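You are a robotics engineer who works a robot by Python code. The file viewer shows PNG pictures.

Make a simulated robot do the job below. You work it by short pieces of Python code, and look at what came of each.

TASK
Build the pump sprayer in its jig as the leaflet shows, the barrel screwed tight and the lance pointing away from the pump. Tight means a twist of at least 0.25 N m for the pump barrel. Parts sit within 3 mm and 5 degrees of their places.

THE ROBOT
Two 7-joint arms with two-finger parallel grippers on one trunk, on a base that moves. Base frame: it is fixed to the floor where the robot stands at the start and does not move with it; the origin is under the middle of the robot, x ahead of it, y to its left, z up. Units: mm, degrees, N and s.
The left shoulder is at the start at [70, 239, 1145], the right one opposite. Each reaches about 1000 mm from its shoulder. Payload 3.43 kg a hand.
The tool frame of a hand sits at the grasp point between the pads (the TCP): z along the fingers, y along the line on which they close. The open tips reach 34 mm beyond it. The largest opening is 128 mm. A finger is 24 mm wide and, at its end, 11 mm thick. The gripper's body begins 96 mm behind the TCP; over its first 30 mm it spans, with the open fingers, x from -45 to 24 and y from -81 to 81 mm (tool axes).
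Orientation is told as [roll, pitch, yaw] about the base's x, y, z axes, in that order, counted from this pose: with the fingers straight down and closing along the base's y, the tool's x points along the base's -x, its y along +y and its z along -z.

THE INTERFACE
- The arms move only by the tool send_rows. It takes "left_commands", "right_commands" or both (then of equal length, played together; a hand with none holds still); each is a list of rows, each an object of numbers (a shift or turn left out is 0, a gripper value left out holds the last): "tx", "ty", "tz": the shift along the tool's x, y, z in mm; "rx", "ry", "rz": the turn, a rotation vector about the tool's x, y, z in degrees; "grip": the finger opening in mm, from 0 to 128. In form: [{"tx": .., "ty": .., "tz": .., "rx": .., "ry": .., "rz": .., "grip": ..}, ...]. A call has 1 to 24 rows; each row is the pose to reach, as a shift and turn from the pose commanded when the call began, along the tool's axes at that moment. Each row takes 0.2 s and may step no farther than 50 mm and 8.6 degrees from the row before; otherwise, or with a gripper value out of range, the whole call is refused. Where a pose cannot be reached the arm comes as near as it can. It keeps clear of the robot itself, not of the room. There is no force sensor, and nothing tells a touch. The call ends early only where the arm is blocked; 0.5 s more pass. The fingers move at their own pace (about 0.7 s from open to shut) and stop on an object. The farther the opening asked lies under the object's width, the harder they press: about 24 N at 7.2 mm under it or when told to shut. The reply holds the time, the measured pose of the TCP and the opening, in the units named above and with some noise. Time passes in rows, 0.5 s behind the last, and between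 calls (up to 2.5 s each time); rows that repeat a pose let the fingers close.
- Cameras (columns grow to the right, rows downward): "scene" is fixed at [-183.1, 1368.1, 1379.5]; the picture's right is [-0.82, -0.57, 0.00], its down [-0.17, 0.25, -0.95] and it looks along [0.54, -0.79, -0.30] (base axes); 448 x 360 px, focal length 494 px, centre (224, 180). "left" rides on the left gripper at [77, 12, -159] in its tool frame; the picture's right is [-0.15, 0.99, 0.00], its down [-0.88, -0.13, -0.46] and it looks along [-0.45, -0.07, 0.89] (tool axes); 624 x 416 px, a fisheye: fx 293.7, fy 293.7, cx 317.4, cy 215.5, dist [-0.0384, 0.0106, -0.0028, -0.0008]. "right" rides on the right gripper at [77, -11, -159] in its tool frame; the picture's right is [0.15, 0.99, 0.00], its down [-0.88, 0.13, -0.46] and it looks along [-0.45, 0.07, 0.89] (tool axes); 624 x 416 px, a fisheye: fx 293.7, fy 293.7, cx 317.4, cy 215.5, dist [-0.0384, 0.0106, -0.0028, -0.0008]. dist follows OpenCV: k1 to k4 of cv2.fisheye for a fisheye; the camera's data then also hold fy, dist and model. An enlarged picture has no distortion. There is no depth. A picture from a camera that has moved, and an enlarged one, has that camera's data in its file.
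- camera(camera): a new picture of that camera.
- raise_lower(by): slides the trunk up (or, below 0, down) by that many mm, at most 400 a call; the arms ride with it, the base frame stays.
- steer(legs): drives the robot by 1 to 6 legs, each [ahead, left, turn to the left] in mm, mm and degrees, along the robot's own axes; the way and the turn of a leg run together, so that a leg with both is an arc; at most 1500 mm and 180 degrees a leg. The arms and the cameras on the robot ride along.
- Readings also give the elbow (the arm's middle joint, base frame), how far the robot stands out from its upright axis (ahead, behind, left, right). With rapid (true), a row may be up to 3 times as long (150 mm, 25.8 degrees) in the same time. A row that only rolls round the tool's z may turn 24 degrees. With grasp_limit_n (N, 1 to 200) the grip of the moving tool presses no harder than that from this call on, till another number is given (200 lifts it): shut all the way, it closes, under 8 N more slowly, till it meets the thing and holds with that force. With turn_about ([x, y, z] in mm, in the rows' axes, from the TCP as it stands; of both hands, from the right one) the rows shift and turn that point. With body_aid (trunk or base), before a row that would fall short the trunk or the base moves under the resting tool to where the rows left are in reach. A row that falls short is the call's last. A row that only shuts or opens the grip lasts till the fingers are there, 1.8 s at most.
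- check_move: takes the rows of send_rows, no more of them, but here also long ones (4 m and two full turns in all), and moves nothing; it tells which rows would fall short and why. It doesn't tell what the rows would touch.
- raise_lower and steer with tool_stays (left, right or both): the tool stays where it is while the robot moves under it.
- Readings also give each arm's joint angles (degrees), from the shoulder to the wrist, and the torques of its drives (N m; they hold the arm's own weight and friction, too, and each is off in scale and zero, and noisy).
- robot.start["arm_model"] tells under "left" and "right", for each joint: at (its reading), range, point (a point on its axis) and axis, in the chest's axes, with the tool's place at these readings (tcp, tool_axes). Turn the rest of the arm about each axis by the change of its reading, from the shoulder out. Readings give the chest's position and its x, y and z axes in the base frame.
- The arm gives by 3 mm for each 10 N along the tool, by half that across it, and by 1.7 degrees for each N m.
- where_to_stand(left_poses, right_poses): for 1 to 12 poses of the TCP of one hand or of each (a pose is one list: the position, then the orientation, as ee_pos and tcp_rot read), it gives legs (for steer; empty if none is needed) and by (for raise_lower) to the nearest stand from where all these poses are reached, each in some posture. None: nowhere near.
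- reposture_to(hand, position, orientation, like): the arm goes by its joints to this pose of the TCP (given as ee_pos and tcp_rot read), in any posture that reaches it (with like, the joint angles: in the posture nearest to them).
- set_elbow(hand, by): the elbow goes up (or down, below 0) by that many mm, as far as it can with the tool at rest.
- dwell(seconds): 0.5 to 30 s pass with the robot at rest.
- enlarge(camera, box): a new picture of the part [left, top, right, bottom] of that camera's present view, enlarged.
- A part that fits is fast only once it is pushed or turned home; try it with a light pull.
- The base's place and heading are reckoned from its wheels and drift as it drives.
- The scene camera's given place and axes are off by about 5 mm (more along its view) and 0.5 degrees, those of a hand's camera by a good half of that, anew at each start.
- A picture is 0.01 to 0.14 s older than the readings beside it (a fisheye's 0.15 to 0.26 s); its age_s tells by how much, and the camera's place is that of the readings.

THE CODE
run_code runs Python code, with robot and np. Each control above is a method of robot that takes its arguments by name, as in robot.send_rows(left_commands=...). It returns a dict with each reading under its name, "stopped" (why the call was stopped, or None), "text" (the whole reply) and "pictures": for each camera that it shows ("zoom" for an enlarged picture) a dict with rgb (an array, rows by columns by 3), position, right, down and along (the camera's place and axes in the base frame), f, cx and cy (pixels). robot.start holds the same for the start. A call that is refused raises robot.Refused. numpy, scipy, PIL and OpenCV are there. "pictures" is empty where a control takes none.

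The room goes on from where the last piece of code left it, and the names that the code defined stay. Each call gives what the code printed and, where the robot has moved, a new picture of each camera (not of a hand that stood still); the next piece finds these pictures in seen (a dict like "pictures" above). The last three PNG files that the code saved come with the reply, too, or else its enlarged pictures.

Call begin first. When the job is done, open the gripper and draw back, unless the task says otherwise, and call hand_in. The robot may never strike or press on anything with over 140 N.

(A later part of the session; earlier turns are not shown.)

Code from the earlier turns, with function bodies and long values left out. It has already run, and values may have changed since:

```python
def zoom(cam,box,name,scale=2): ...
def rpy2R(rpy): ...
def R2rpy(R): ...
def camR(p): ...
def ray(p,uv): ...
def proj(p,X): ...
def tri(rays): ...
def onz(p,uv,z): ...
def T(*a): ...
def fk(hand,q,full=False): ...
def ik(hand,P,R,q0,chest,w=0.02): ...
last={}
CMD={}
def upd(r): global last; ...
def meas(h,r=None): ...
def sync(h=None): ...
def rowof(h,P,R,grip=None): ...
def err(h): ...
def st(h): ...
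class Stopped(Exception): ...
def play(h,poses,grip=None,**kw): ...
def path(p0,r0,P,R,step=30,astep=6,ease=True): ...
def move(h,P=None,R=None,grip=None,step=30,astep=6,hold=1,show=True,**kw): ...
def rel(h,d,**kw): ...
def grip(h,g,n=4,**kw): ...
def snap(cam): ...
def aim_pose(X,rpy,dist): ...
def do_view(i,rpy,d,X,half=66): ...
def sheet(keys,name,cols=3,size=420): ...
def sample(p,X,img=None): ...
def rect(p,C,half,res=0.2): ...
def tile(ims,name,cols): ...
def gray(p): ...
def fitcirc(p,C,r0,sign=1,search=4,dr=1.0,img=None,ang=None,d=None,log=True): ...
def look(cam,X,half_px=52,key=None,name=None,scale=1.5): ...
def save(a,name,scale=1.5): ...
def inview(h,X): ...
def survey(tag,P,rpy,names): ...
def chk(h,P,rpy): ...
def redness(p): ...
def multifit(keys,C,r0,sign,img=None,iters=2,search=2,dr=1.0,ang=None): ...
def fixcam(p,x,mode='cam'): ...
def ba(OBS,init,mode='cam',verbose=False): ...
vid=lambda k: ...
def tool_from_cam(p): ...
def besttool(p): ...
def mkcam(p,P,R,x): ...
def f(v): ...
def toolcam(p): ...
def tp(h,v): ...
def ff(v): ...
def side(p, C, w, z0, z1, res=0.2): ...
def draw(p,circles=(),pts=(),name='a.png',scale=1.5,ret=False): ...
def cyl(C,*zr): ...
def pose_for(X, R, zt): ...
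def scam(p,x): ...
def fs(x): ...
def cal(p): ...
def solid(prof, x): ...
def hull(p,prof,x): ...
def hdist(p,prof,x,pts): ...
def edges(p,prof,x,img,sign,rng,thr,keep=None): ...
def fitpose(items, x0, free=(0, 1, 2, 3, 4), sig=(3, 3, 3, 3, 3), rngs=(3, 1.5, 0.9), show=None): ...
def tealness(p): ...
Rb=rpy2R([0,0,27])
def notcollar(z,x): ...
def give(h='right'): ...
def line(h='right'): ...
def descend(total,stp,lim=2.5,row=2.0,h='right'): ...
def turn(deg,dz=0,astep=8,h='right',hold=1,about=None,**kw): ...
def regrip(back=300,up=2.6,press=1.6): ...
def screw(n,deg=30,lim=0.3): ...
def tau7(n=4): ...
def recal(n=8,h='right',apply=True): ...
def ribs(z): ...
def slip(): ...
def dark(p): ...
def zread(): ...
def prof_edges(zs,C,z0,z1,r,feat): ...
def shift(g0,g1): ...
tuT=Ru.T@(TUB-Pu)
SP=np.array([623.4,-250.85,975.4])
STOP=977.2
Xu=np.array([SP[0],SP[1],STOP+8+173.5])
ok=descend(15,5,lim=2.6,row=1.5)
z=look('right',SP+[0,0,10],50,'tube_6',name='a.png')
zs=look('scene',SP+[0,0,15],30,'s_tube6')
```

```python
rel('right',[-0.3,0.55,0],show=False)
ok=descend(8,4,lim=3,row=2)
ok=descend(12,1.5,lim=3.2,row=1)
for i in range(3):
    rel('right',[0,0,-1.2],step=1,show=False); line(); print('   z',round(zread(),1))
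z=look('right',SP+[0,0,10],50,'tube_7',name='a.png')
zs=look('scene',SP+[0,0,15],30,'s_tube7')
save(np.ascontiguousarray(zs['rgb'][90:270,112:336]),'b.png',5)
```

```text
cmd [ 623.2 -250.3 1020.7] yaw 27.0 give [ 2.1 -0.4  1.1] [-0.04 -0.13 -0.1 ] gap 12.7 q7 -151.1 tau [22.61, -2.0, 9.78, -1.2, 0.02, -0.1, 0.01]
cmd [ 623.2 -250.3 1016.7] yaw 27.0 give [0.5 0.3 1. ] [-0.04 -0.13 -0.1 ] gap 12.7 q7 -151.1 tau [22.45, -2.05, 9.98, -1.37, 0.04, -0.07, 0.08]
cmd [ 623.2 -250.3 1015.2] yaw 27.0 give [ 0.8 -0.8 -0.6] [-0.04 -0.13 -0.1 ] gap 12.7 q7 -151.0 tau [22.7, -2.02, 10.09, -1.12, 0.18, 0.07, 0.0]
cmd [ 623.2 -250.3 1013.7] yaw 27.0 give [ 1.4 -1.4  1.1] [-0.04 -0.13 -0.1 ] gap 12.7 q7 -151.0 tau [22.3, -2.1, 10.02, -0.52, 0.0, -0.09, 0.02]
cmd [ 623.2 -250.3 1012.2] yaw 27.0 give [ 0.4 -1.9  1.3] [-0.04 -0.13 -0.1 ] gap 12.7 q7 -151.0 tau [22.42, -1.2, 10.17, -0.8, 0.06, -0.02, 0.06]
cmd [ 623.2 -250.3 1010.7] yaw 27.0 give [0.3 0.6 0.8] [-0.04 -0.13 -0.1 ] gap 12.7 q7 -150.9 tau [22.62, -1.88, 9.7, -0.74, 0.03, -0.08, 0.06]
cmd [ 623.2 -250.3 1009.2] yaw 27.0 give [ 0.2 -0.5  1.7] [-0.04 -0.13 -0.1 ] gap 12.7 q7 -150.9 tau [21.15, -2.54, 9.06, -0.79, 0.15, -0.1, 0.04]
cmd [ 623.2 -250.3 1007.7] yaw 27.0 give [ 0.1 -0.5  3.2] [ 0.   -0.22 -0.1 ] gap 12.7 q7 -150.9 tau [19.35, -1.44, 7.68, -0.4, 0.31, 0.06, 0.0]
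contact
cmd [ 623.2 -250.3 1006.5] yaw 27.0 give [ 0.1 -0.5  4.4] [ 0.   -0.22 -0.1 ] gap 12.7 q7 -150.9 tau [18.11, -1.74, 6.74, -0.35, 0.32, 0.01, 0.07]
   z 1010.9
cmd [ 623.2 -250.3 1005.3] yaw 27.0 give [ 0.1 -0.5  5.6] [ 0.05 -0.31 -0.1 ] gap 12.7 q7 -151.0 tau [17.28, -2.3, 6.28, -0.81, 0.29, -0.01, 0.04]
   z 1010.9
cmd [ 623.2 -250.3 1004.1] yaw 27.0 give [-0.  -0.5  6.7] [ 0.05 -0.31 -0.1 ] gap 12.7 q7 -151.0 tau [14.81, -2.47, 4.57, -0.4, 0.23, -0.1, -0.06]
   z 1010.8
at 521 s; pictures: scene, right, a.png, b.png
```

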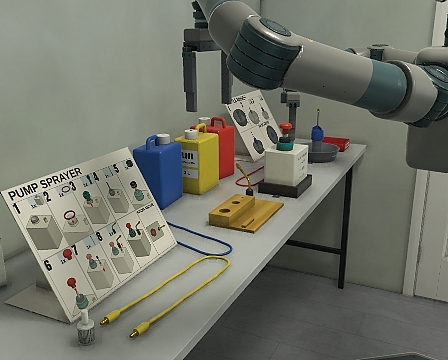

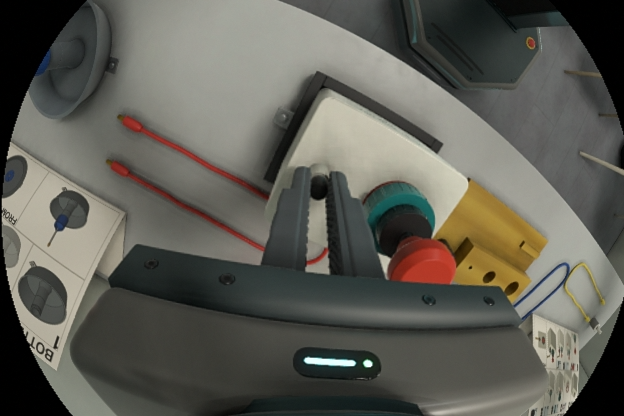

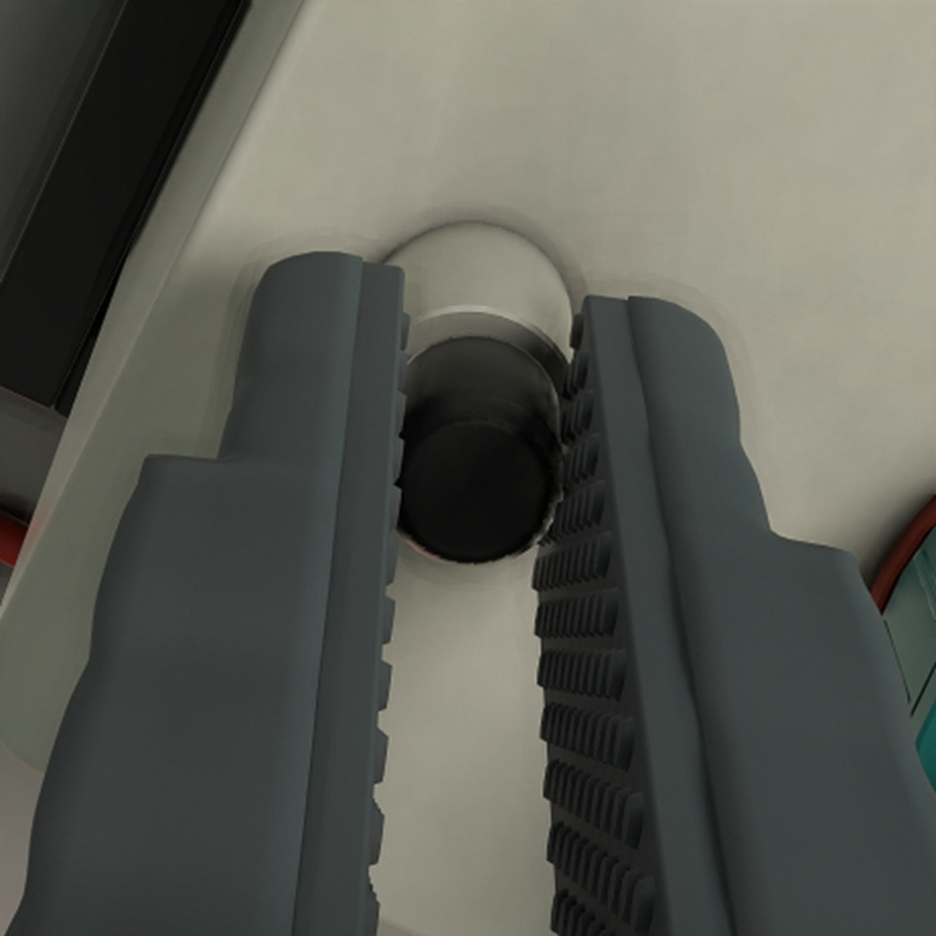

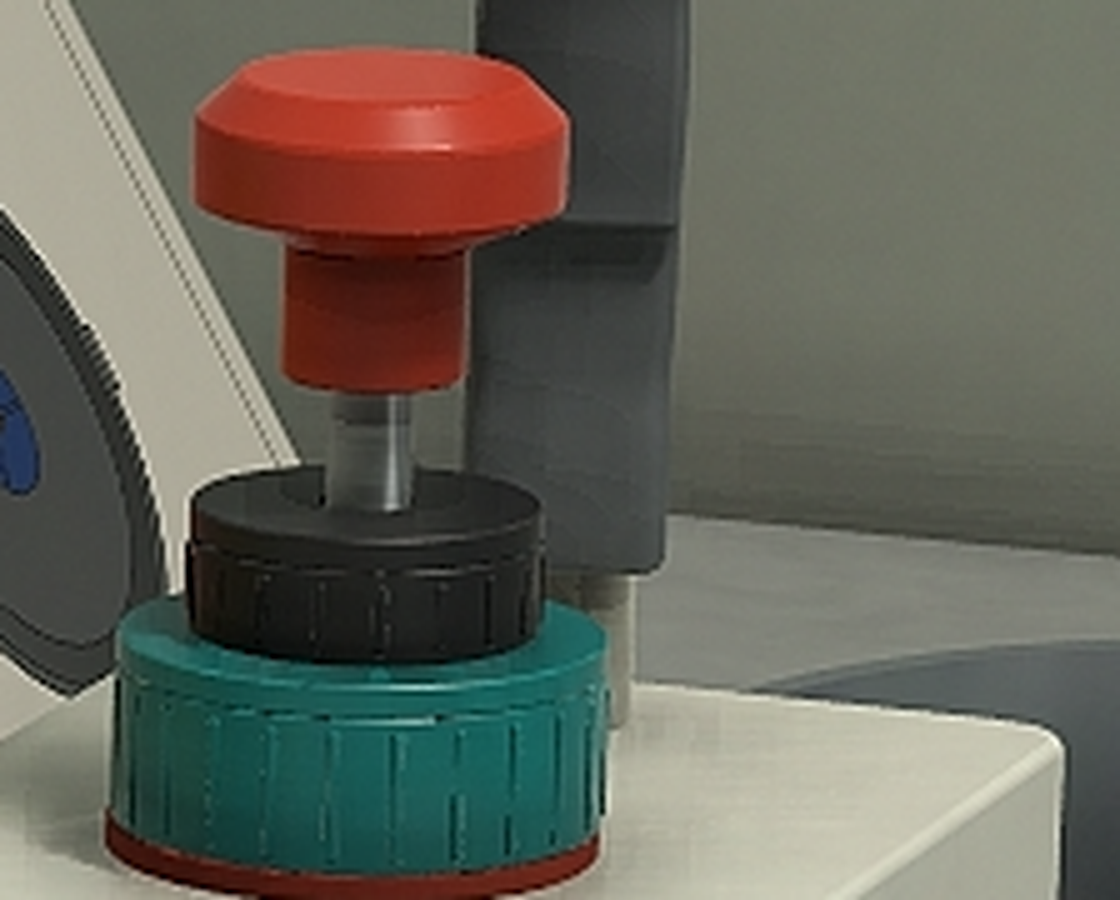

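```python
move('right',[623.2,-250.3,1010.8],step=2,show=False)
play('right',[CMD['right']]*4,26)
move('right',[623.2,-250.3,1015.0],step=2,show=False); line()
z=look('right',SP+[0,0,10],50,'tube_8',name='c.png')
play('right',[CMD['right']]*5,0); line(); z0=zread()
for i in range(4):
    rel('right',[0,0,-1.7],step=1,show=False); line(); print('   z',round(zread(),1))
zs=look('scene',SP+[0,0,15],30,'s_tube8')
save(np.ascontiguousarray(zs['rgb'][90:270,112:336]),'a.png',5)
move('right',[623.2,-250.3,1014.0],step=2,show=False); line()
for i in range(3):
    rel('right',[0,0,1.0],step=1,show=False); line(); print('   z',round(zread(),1))
zs=look('scene',SP+[0,0,15],30,'s_tube9')
save(np.ascontiguousarray(zs['rgb'][90:270,112:336]),'b.png',5)
```

```text
cmd [ 623.2 -250.3 1015. ] yaw 27.0 give [ 0.4 -0.5  0.5] [-0.13  0.04 -0.2 ] gap 26.4 q7 -151.0 tau [22.78, -1.41, 10.33, -0.79, 0.18, 0.09, 0.07]
cmd [ 623.2 -250.3 1015. ] yaw 27.0 give [ 0.7 -0.4  0.8] [-0.18  0.13 -0.2 ] gap 12.5 q7 -151.1 tau [22.83, -1.91, 10.01, -1.17, 0.08, -0.01, 0.06]
cmd [ 623.2 -250.3 1013.3] yaw 27.0 give [-0.1 -0.4  1.8] [-0.22 -0.   -0.2 ] gap 12.5 q7 -150.9 tau [21.19, -2.42, 9.0, -0.75, 0.14, -0.24, 0.07]
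   z 1015.1
cmd [ 623.2 -250.3 1011.6] yaw 27.0 give [-0.1 -0.4  3.5] [-0.27  0.09 -0.2 ] gap 12.5 q7 -151.0 tau [19.7, -2.77, 8.17, -1.04, 0.02, -0.28, -0.05]
   z 1015.1
cmd [ 623.2 -250.3 1009.9] yaw 27.0 give [-0.1 -0.4  5.2] [-0.18 -0.09 -0.2 ] gap 12.5 q7 -151.0 tau [17.79, -1.56, 6.59, -0.8, 0.27, -0.09, 0.05]
   z 1015.1
cmd [ 623.2 -250.3 1008.2] yaw 27.0 give [-0.2 -0.4  6.8] [-0.18 -0.09 -0.2 ] gap 12.5 q7 -151.0 tau [15.62, -2.0, 5.34, -0.62, 0.23, -0.27, 0.03]
   z 1015.0
cmd [ 623.2 -250.3 1014. ] yaw 27.0 give [-0.2 -0.4  1.1] [-0.13  0.04 -0.2 ] gap 12.5 q7 -151.0 tau [21.96, -1.09, 8.83, -0.46, 0.26, 0.19, 0.06]
cmd [ 623.2 -250.3 1015. ] yaw 27.0 give [-0.5 -0.8  0.1] [-0.18  0.13 -0.2 ] gap 12.5 q7 -151.0 tau [23.02, -2.24, 9.76, -0.99, 0.17, 0.03, 0.03]
   z 1015.1
cmd [ 623.2 -250.3 1016. ] yaw 27.0 give [ 0.6 -1.3  0.2] [-0.18  0.13 -0.2 ] gap 12.5 q7 -151.0 tau [23.22, -2.01, 10.48, -1.33, 0.17, 0.1, -0.04]
   z 1016.2
cmd [ 623.2 -250.3 1017. ] yaw 27.0 give [ 0.9 -0.2  0.8] [-0.18  0.13 -0.2 ] gap 12.5 q7 -151.1 tau [23.12, -2.51, 10.03, -1.11, 0.13, 0.08, 0.01]
   z 1017.8
at 532 s; pictures: scene, right, c.png, a.png, b.png
```

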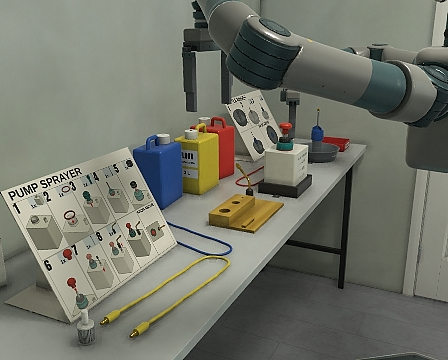

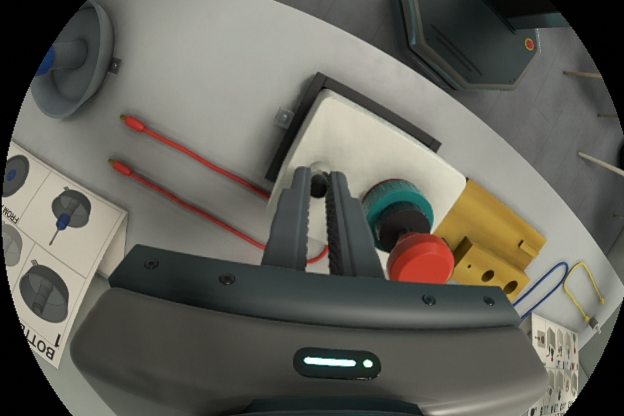

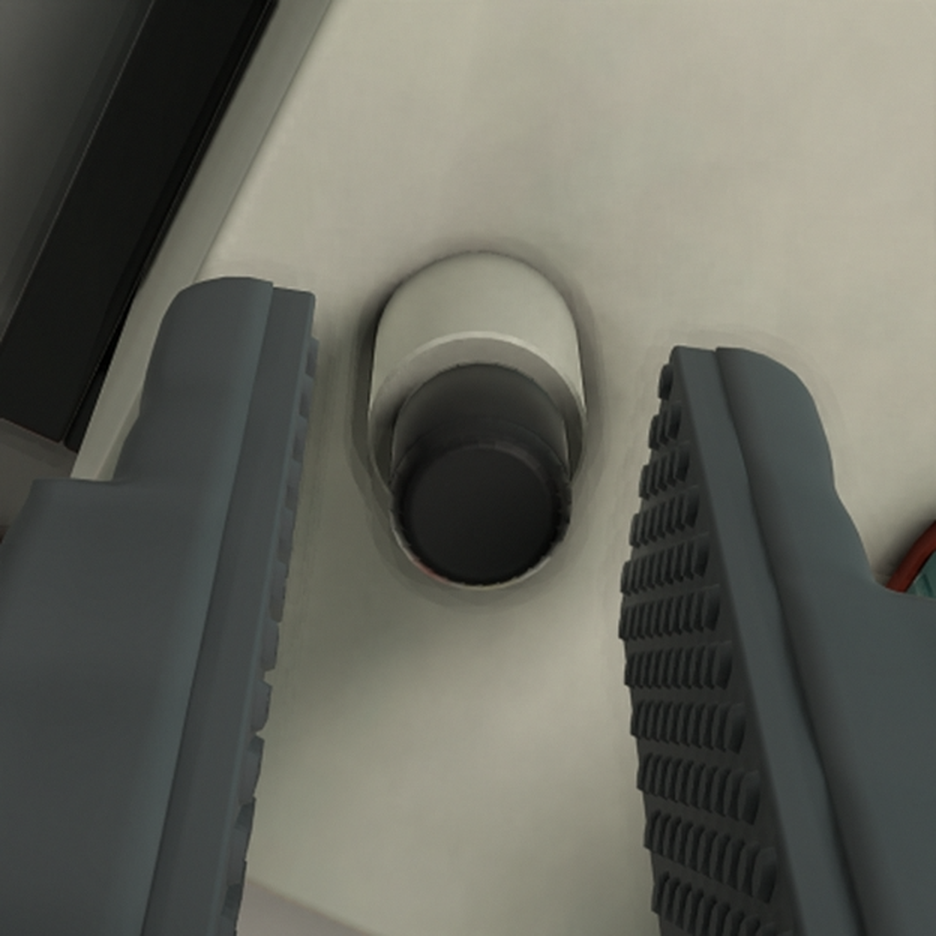

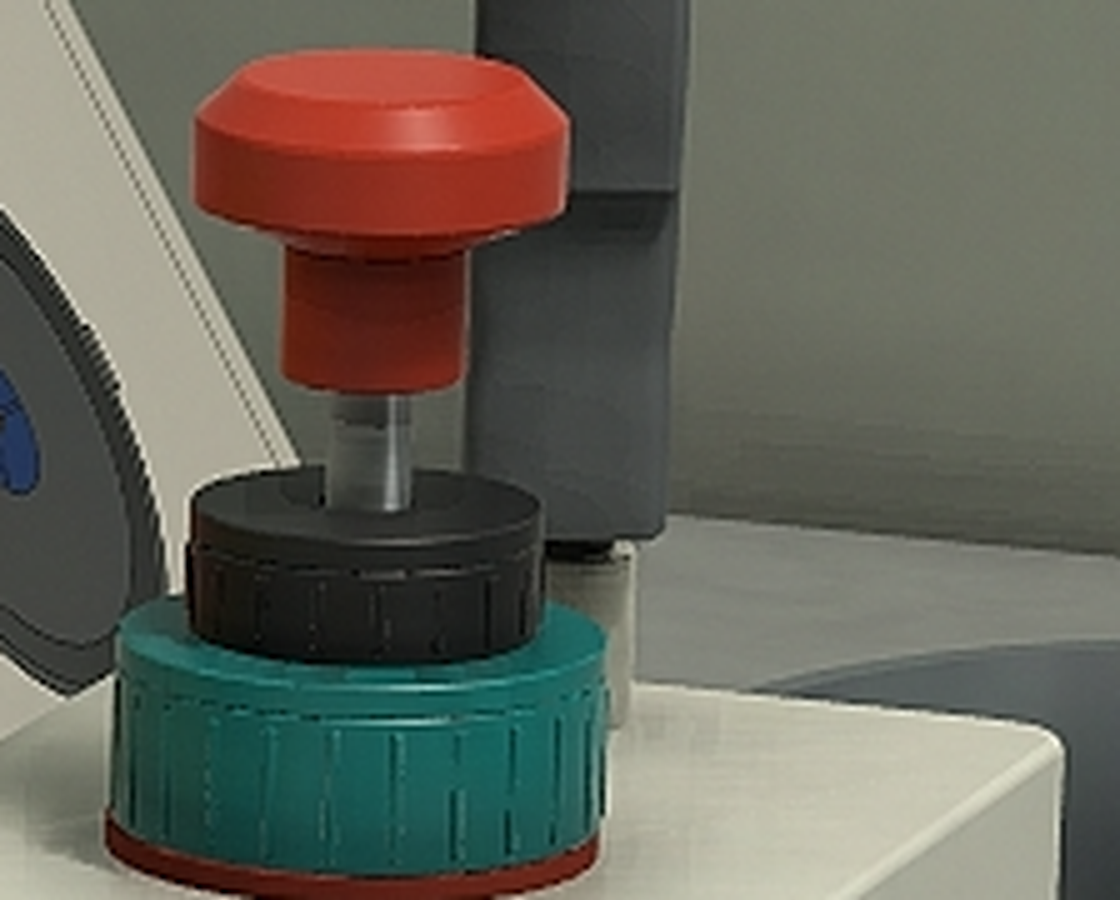

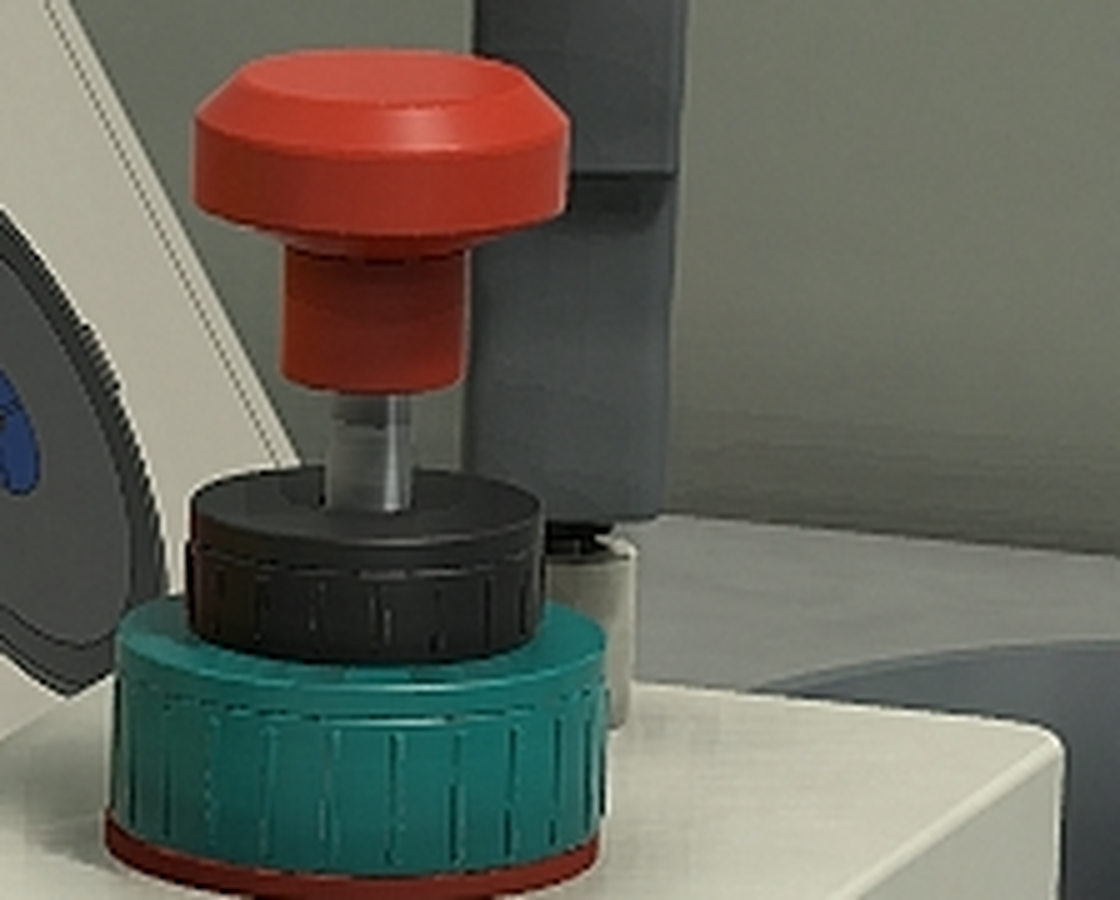

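```python
move('right',[623.2,-250.3,1009],step=1.5,show=False); line()
for i in range(3):
    rel('right',[0,0,-1.6],step=1,show=False); line(); print('   z',round(zread(),1))
zc=zread()
move('right',[623.2,-250.3,zc-1],step=2,show=False); line()
for i in range(2):
    rel('right',[0,0,1.2],step=1,show=False); line(); print('   z',round(zread(),1))
zs=look('scene',SP+[0,0,15],30,'s_tube10')
save(np.ascontiguousarray(zs['rgb'][90:270,112:336]),'b.png',5)
```

```text
cmd [ 623.2 -250.3 1009. ] yaw 27.0 give [ 0.9 -1.6  5.6] [-0.22 -0.   -0.2 ] gap 12.5 q7 -151.1 tau [17.94, -4.08, 6.37, -0.32, 0.47, -0.73, 0.01]
cmd [ 623.2 -250.3 1007.4] yaw 27.0 give [ 1.  -1.5  7.2] [-0.22 -0.   -0.2 ] gap 12.5 q7 -151.3 tau [15.08, -3.86, 4.91, -1.09, 0.11, -0.72, -0.02]
   z 1014.6
cmd [ 623.2 -250.3 1005.8] yaw 27.0 give [ 1.1 -1.5  8.8] [-0.22 -0.   -0.2 ] gap 12.5 q7 -151.4 tau [13.61, -4.02, 3.86, -1.03, -0.05, -0.93, 0.0]
   z 1014.6
cmd [ 623.2 -250.3 1004.2] yaw 27.0 give [ 1.  -1.5 10.3] [-0.13 -0.18 -0.3 ] gap 12.5 q7 -151.3 tau [12.26, -2.88, 3.14, -0.14, 0.16, -0.63, -0.03]
   z 1014.5
cmd [ 623.2 -250.3 1013.5] yaw 27.0 give [ 1.1 -1.4  1.1] [-0.09 -0.05 -0.3 ] gap 12.5 q7 -151.1 tau [20.85, -1.63, 8.1, -0.25, 0.24, -0.05, 0.03]
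cmd [ 623.2 -250.3 1014.7] yaw 27.0 give [ 0.4 -1.8 -0.1] [-0.13  0.04 -0.2 ] gap 12.5 q7 -151.1 tau [23.17, -1.67, 9.56, -0.82, 0.22, 0.06, 0.02]
   z 1014.6
cmd [ 623.2 -250.3 1015.9] yaw 27.0 give [ 0.7 -0.3 -0.1] [-0.13  0.04 -0.2 ] gap 12.5 q7 -151.1 tau [23.15, -2.37, 10.11, -1.42, 0.17, 0.08, -0.02]
   z 1015.8
at 540 s; pictures: scene, b.png
```

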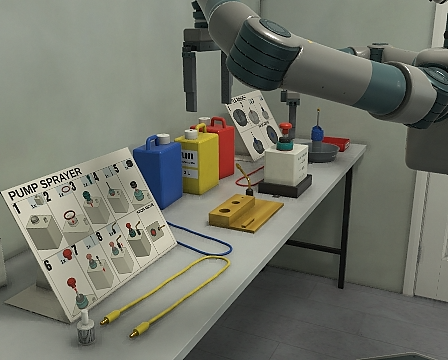

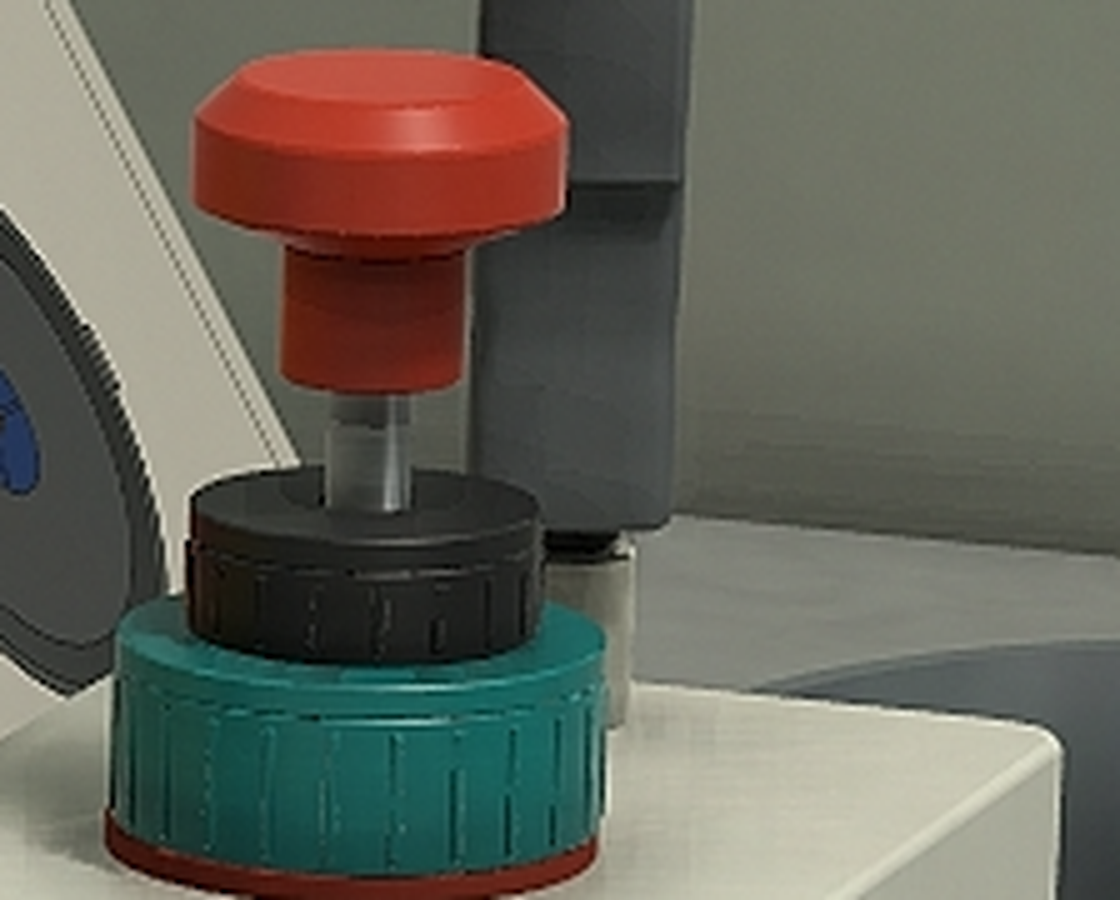

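```python
move('right',[623.2,-250.3,1012.8],step=1,show=False); line()
move('right',[623.2,-250.3,1014.3],step=1,show=False)
play('right',[CMD['right']]*4,30)
rel('right',[0,0,100],step=14,hold=2,show=False); line()
z=look('right',SP+[0,0,10],50,'tube_9'); 
c,r=fitcirc(z,SP+[0,0,15],7,1,search=2,dr=.2,ang=np.arange(-60,115,3.)); print('head',c,r)
zs=look('scene',SP+[0,0,15],30,'s_tube11')
save(np.ascontiguousarray(zs['rgb'][90:270,112:336]),'c.png',4)
LB=np.array([646.9,4.5,850.5])
move('right',[660,0,1115],[0,0,-10],grip=50,show=False)
move('right',[670,0,1000],[0,0,-10],hold=3,show=False); line()
z=look('right',[680,-5,890],62,'lance_1',name='a.png')
zs=look('scene',[675,-5,875],30,'s_lance1',name='b.png',scale=2.5)
```

```text
cmd [ 623.2 -250.3 1012.8] yaw 27.0 give [-0.1  1.   2. ] [-0.09 -0.05 -0.2 ] gap 12.5 q7 -151.1 tau [20.55, -2.37, 8.34, -1.3, -0.01, -0.21, 0.02]
cmd [ 623.2 -250.3 1114.3] yaw 27.0 give [-0.2 -0.6  1. ] [-0.18  0.13 -0.2 ] gap 29.6 q7 -152.1 tau [22.98, -3.78, 9.56, -2.16, 0.06, 0.04, -0.08]
head [ 623.95 -249.83  990.4 ] 6.813673530494426
cmd [ 670.    0. 1000.] yaw -10.0 give [ 0.6 -0.5 -0.7] [-0.05 -0.3   0.2 ] gap 49.6 q7 -104.7 tau [27.1, 0.08, 9.59, -1.79, 0.11, -0.02, 0.03]
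at 550 s; pictures: scene, right, c.png, a.png, b.png
```

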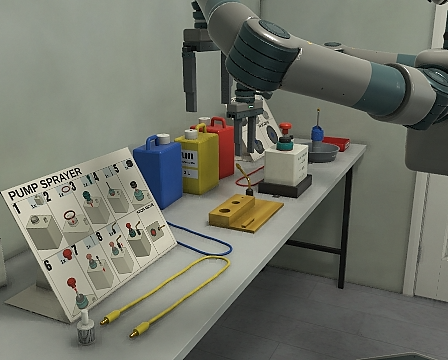

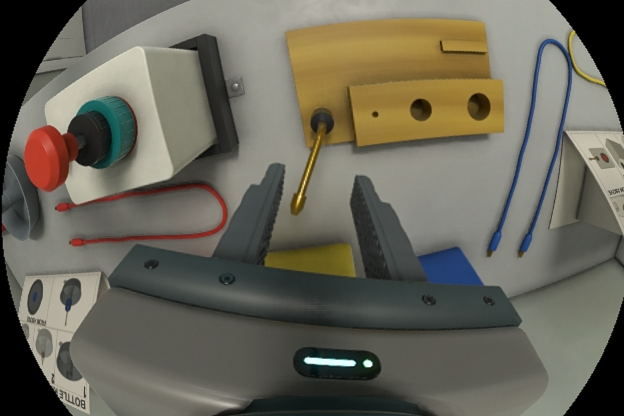

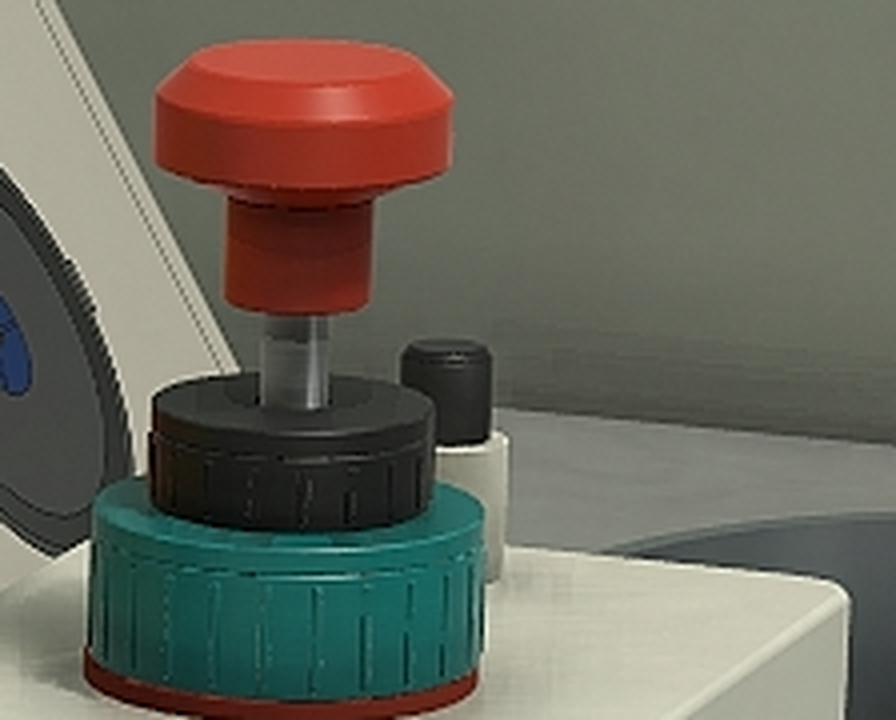

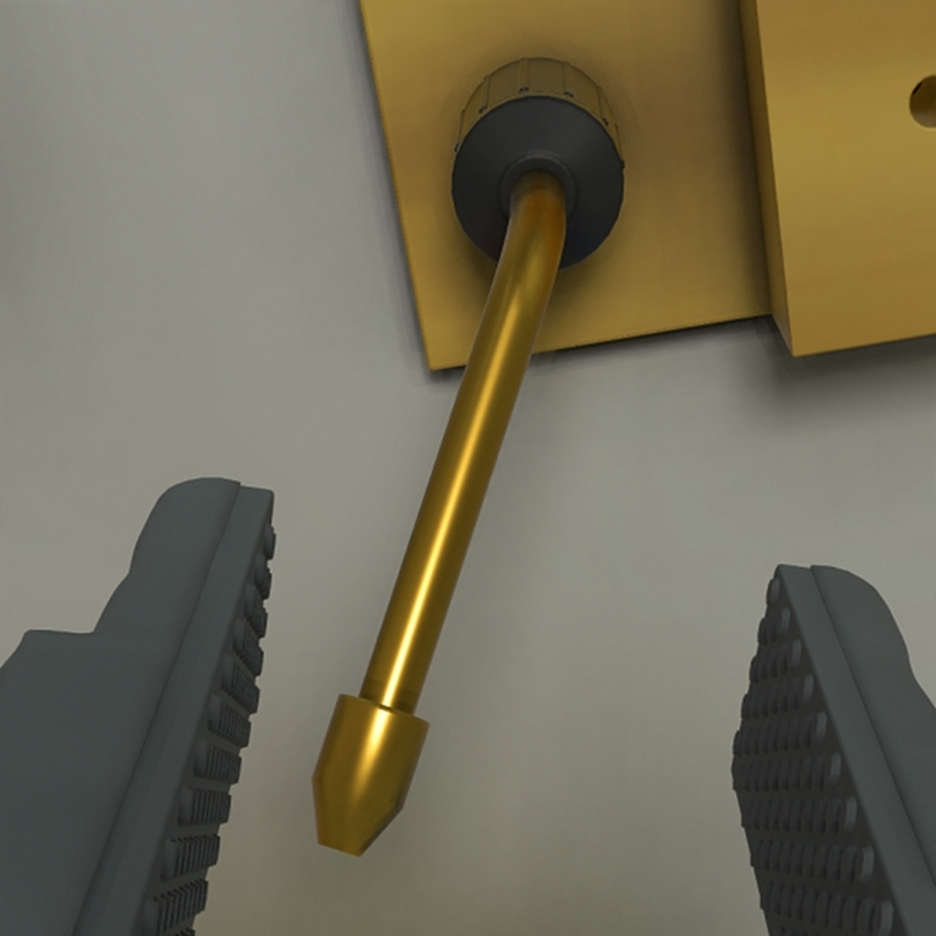

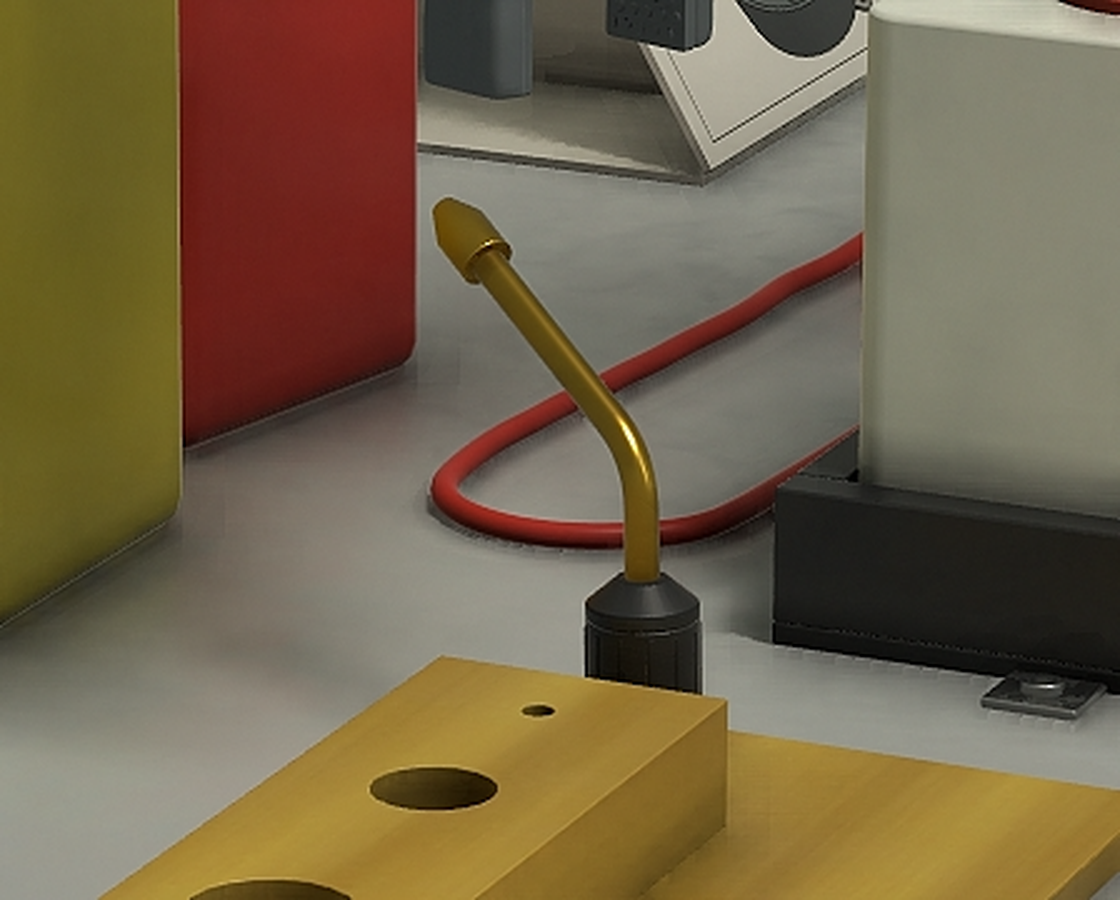

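```python
tip,e=T((z,(339,849),1.5),(zs,(441,203),2.5)); print('tip',tip,e)
nb,e=T((z,(386,712),1.5),(zs,(491,262),2.5)); print('nozzle base',nb,e)
b1,e=T((z,(538,181),1.5),(zs,(643,607),2.5)); print('socket shoulder',b1,e)
b2,e=T((z,(538,190),1.5),(zs,(643,578),2.5)); print('socket top',b2,e)
c,r=fitcirc(z,b1,12.5,1,img=redness(z),search=2,dr=.5,ang=np.r_[np.arange(-140,-40,3.),np.arange(10,110,3.)]); print(c,r)
for X in (tip,nb): print(np.degrees(np.arctan2(X[1]-c[1],X[0]-c[0])),np.linalg.norm((X-c)[:2]))
zl=z; zsl=zs
draw(z,cyl(c,(b1[2],12.5),(809,12.5),(b2[2],5.5)),name='a.png')
```

```text
tip [718.94 -23.5  921.18] [0.7085459104515207, 0.7085459104515685]
nozzle base [702.43 -17.35 911.46] [0.37687680895651476, 0.3768768089565088]
socket shoulder [646.34   5.09 844.28] [0.1510794187867369, 0.15107941878687736]
socket top [646.48   5.01 851.14] [0.15860254823988598, 0.15860254823989253]
[647.1    4.93 844.28] 12.643281966489958
-21.584928880295088 77.26693864275778
-21.929322076095886 59.65176558966034
at 550 s; pictures: a.png
```

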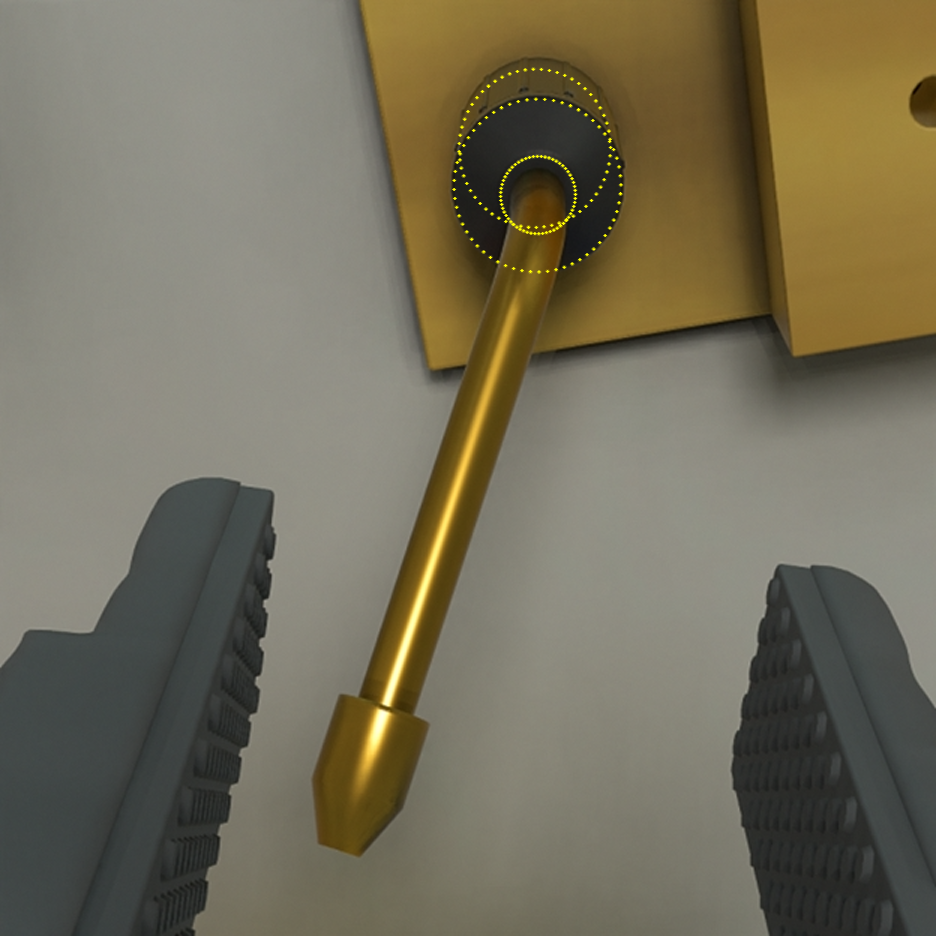

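```python
LB=np.array([646.8,4.95,809.0]); Rl=rpy2R([0,0,-21.7])
Pl=pose_for([LB[0],LB[1],820],Rl,34.5)
def clear(q):
    pts=fk('right',q,True)[2]+np.array(last['chest position'])
    a,b=pts[3],pts[5]; K=np.array([613,-177,1040.]); t=np.clip(np.dot(K-a,b-a)/np.dot(b-a,b-a),0,1)
    return np.linalg.norm(a+t*(b-a)-K),a,b
q,e,el=ik('right',Pl,Rl,np.array(last['right_joint angles']),np.array(last['chest position']),w=0.3); print(q,clear(q),clear(np.array(last['right_joint angles'])))
move('right',Pl+[0,0,130],Rl,grip=36,show=False)
move('right',Pl+[0,0,50],Rl,step=15,hold=3,show=False); line(); print(clear(np.array(last['right_joint angles'])))
z=look('right',LB+[10,0,50],62,'lance_2')
draw(z,cyl(LB,(844.3,12.65),(809,12.65)),name='a.png')
zs=look('scene',[620,-80,980],60,'s_lance2',name='b.png',scale=2.5)
```

```text
[  84.89   10.4  -104.26   77.71  -91.5    74.27  -90.25] (np.float64(111.3040349804931), array([ 495.81, -283.36, 1183.03]), array([ 646.63,    4.92, 1090.68])) (np.float64(221.97896169869034), array([ 494.83, -291.69, 1271.74]), array([ 663.76,   -0.11, 1242.97]))
cmd [645.9   4.9 904.5] yaw -21.7 give [ 1.1 -0.3  0.5] [ 0.13  0.06 -0.2 ] gap 35.6 q7 -88.3 tau [26.74, -0.25, 9.41, -0.47, 0.06, -0.1, 0.09]
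(np.float64(151.4788074960534), array([ 496.9 , -293.54, 1218.38]), array([ 641.33,    3.9 , 1147.3 ]))
at 553 s; pictures: scene, right, a.png, b.png
```

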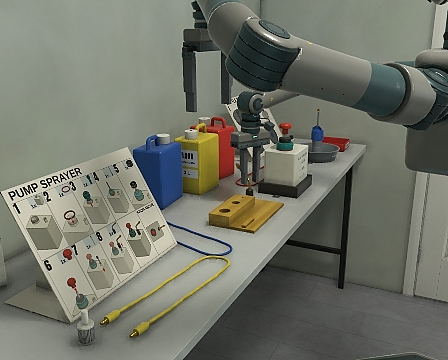

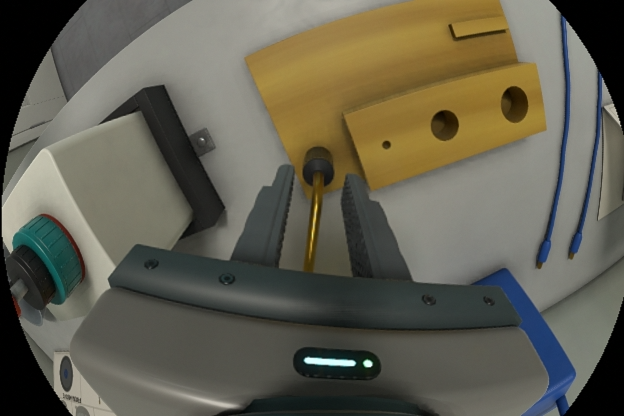

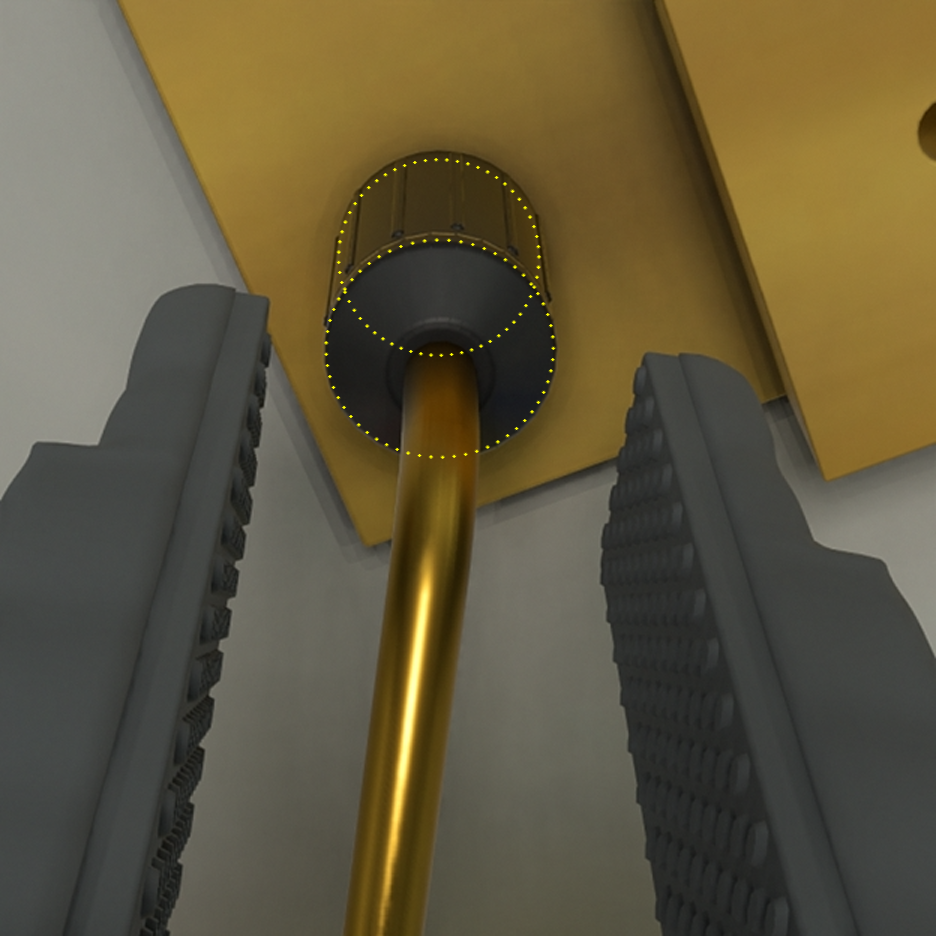

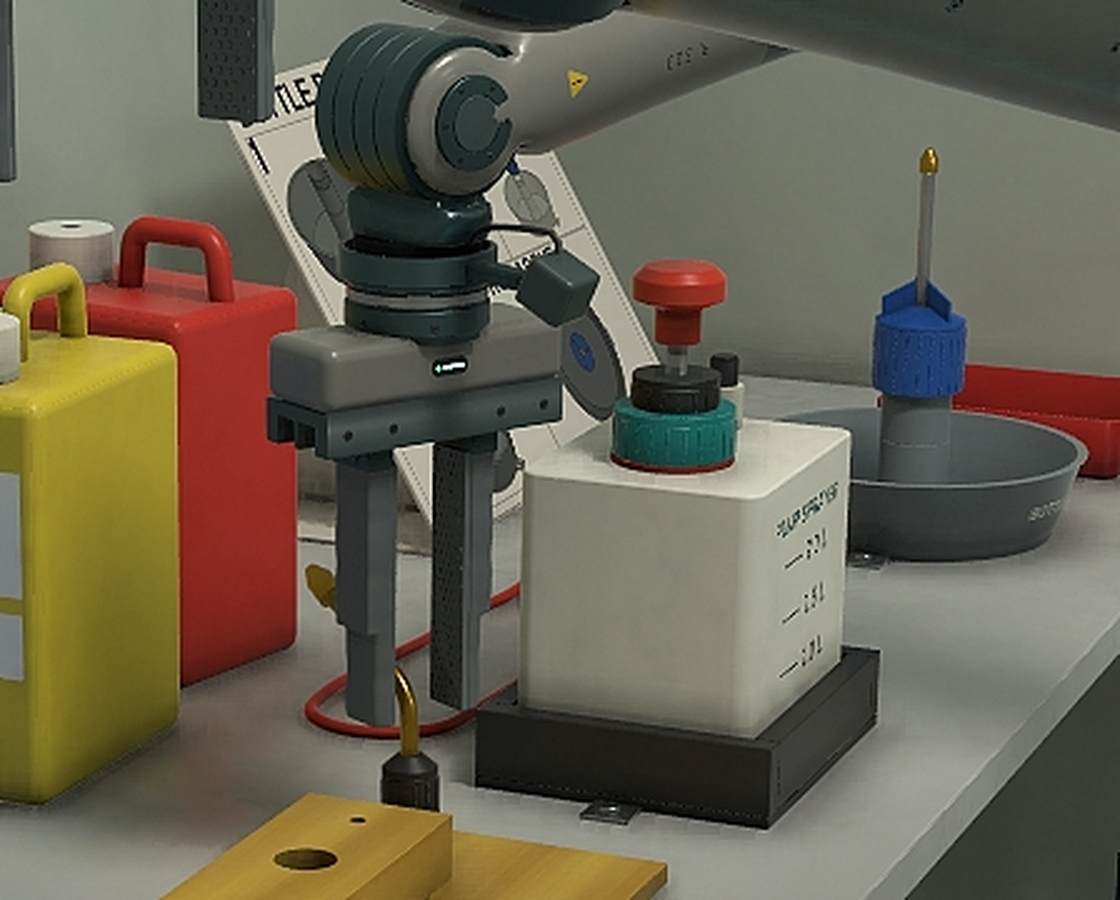

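```python
Pl=pose_for([LB[0]-0.3,LB[1]+0.1,821],Rl,34.5)
move('right',Pl,Rl,grip=34,step=8,hold=2,show=False); line()
play('right',[CMD['right']]*6,0); line()
rel('right',[0,0,15],step=3,show=False); line()
rel('right',[0,0,35],step=5,show=False); line()
z=look('right',LB+[10,0,80],62,'lance_3',name='a.png')
zs=look('scene',[660,0,880],30,'s_lance3',name='b.png',scale=2.5)
```

```text
cmd [645.6   5.  855.5] yaw -21.7 give [0.7 0.3 1.5] [ 0.02  0.32 -0.2 ] gap 33.6 q7 -89.1 tau [26.38, -1.41, 9.0, -0.49, 0.03, -0.03, 0.03]
cmd [645.6   5.  855.5] yaw -21.7 give [0.4 0.2 0.3] [ 0.28 -0.11 -0.2 ] gap 25.0 q7 -88.7 tau [26.93, -0.75, 9.57, -0.41, 0.12, 0.0, 0.0]
cmd [645.6   5.  870.5] yaw -21.7 give [-0.1 -0.1 -0.2] [ 0.28 -0.11 -0.2 ] gap 25.0 q7 -88.4 tau [26.93, -0.37, 9.01, -0.63, 0.07, -0.02, 0.06]
cmd [645.6   5.  905.5] yaw -21.7 give [1.4 0.2 0.7] [ 0.28 -0.11 -0.2 ] gap 25.0 q7 -88.2 tau [27.03, -1.16, 9.94, -0.82, 0.18, 0.06, 0.05]
at 561 s; pictures: scene, right, a.png, b.png
```

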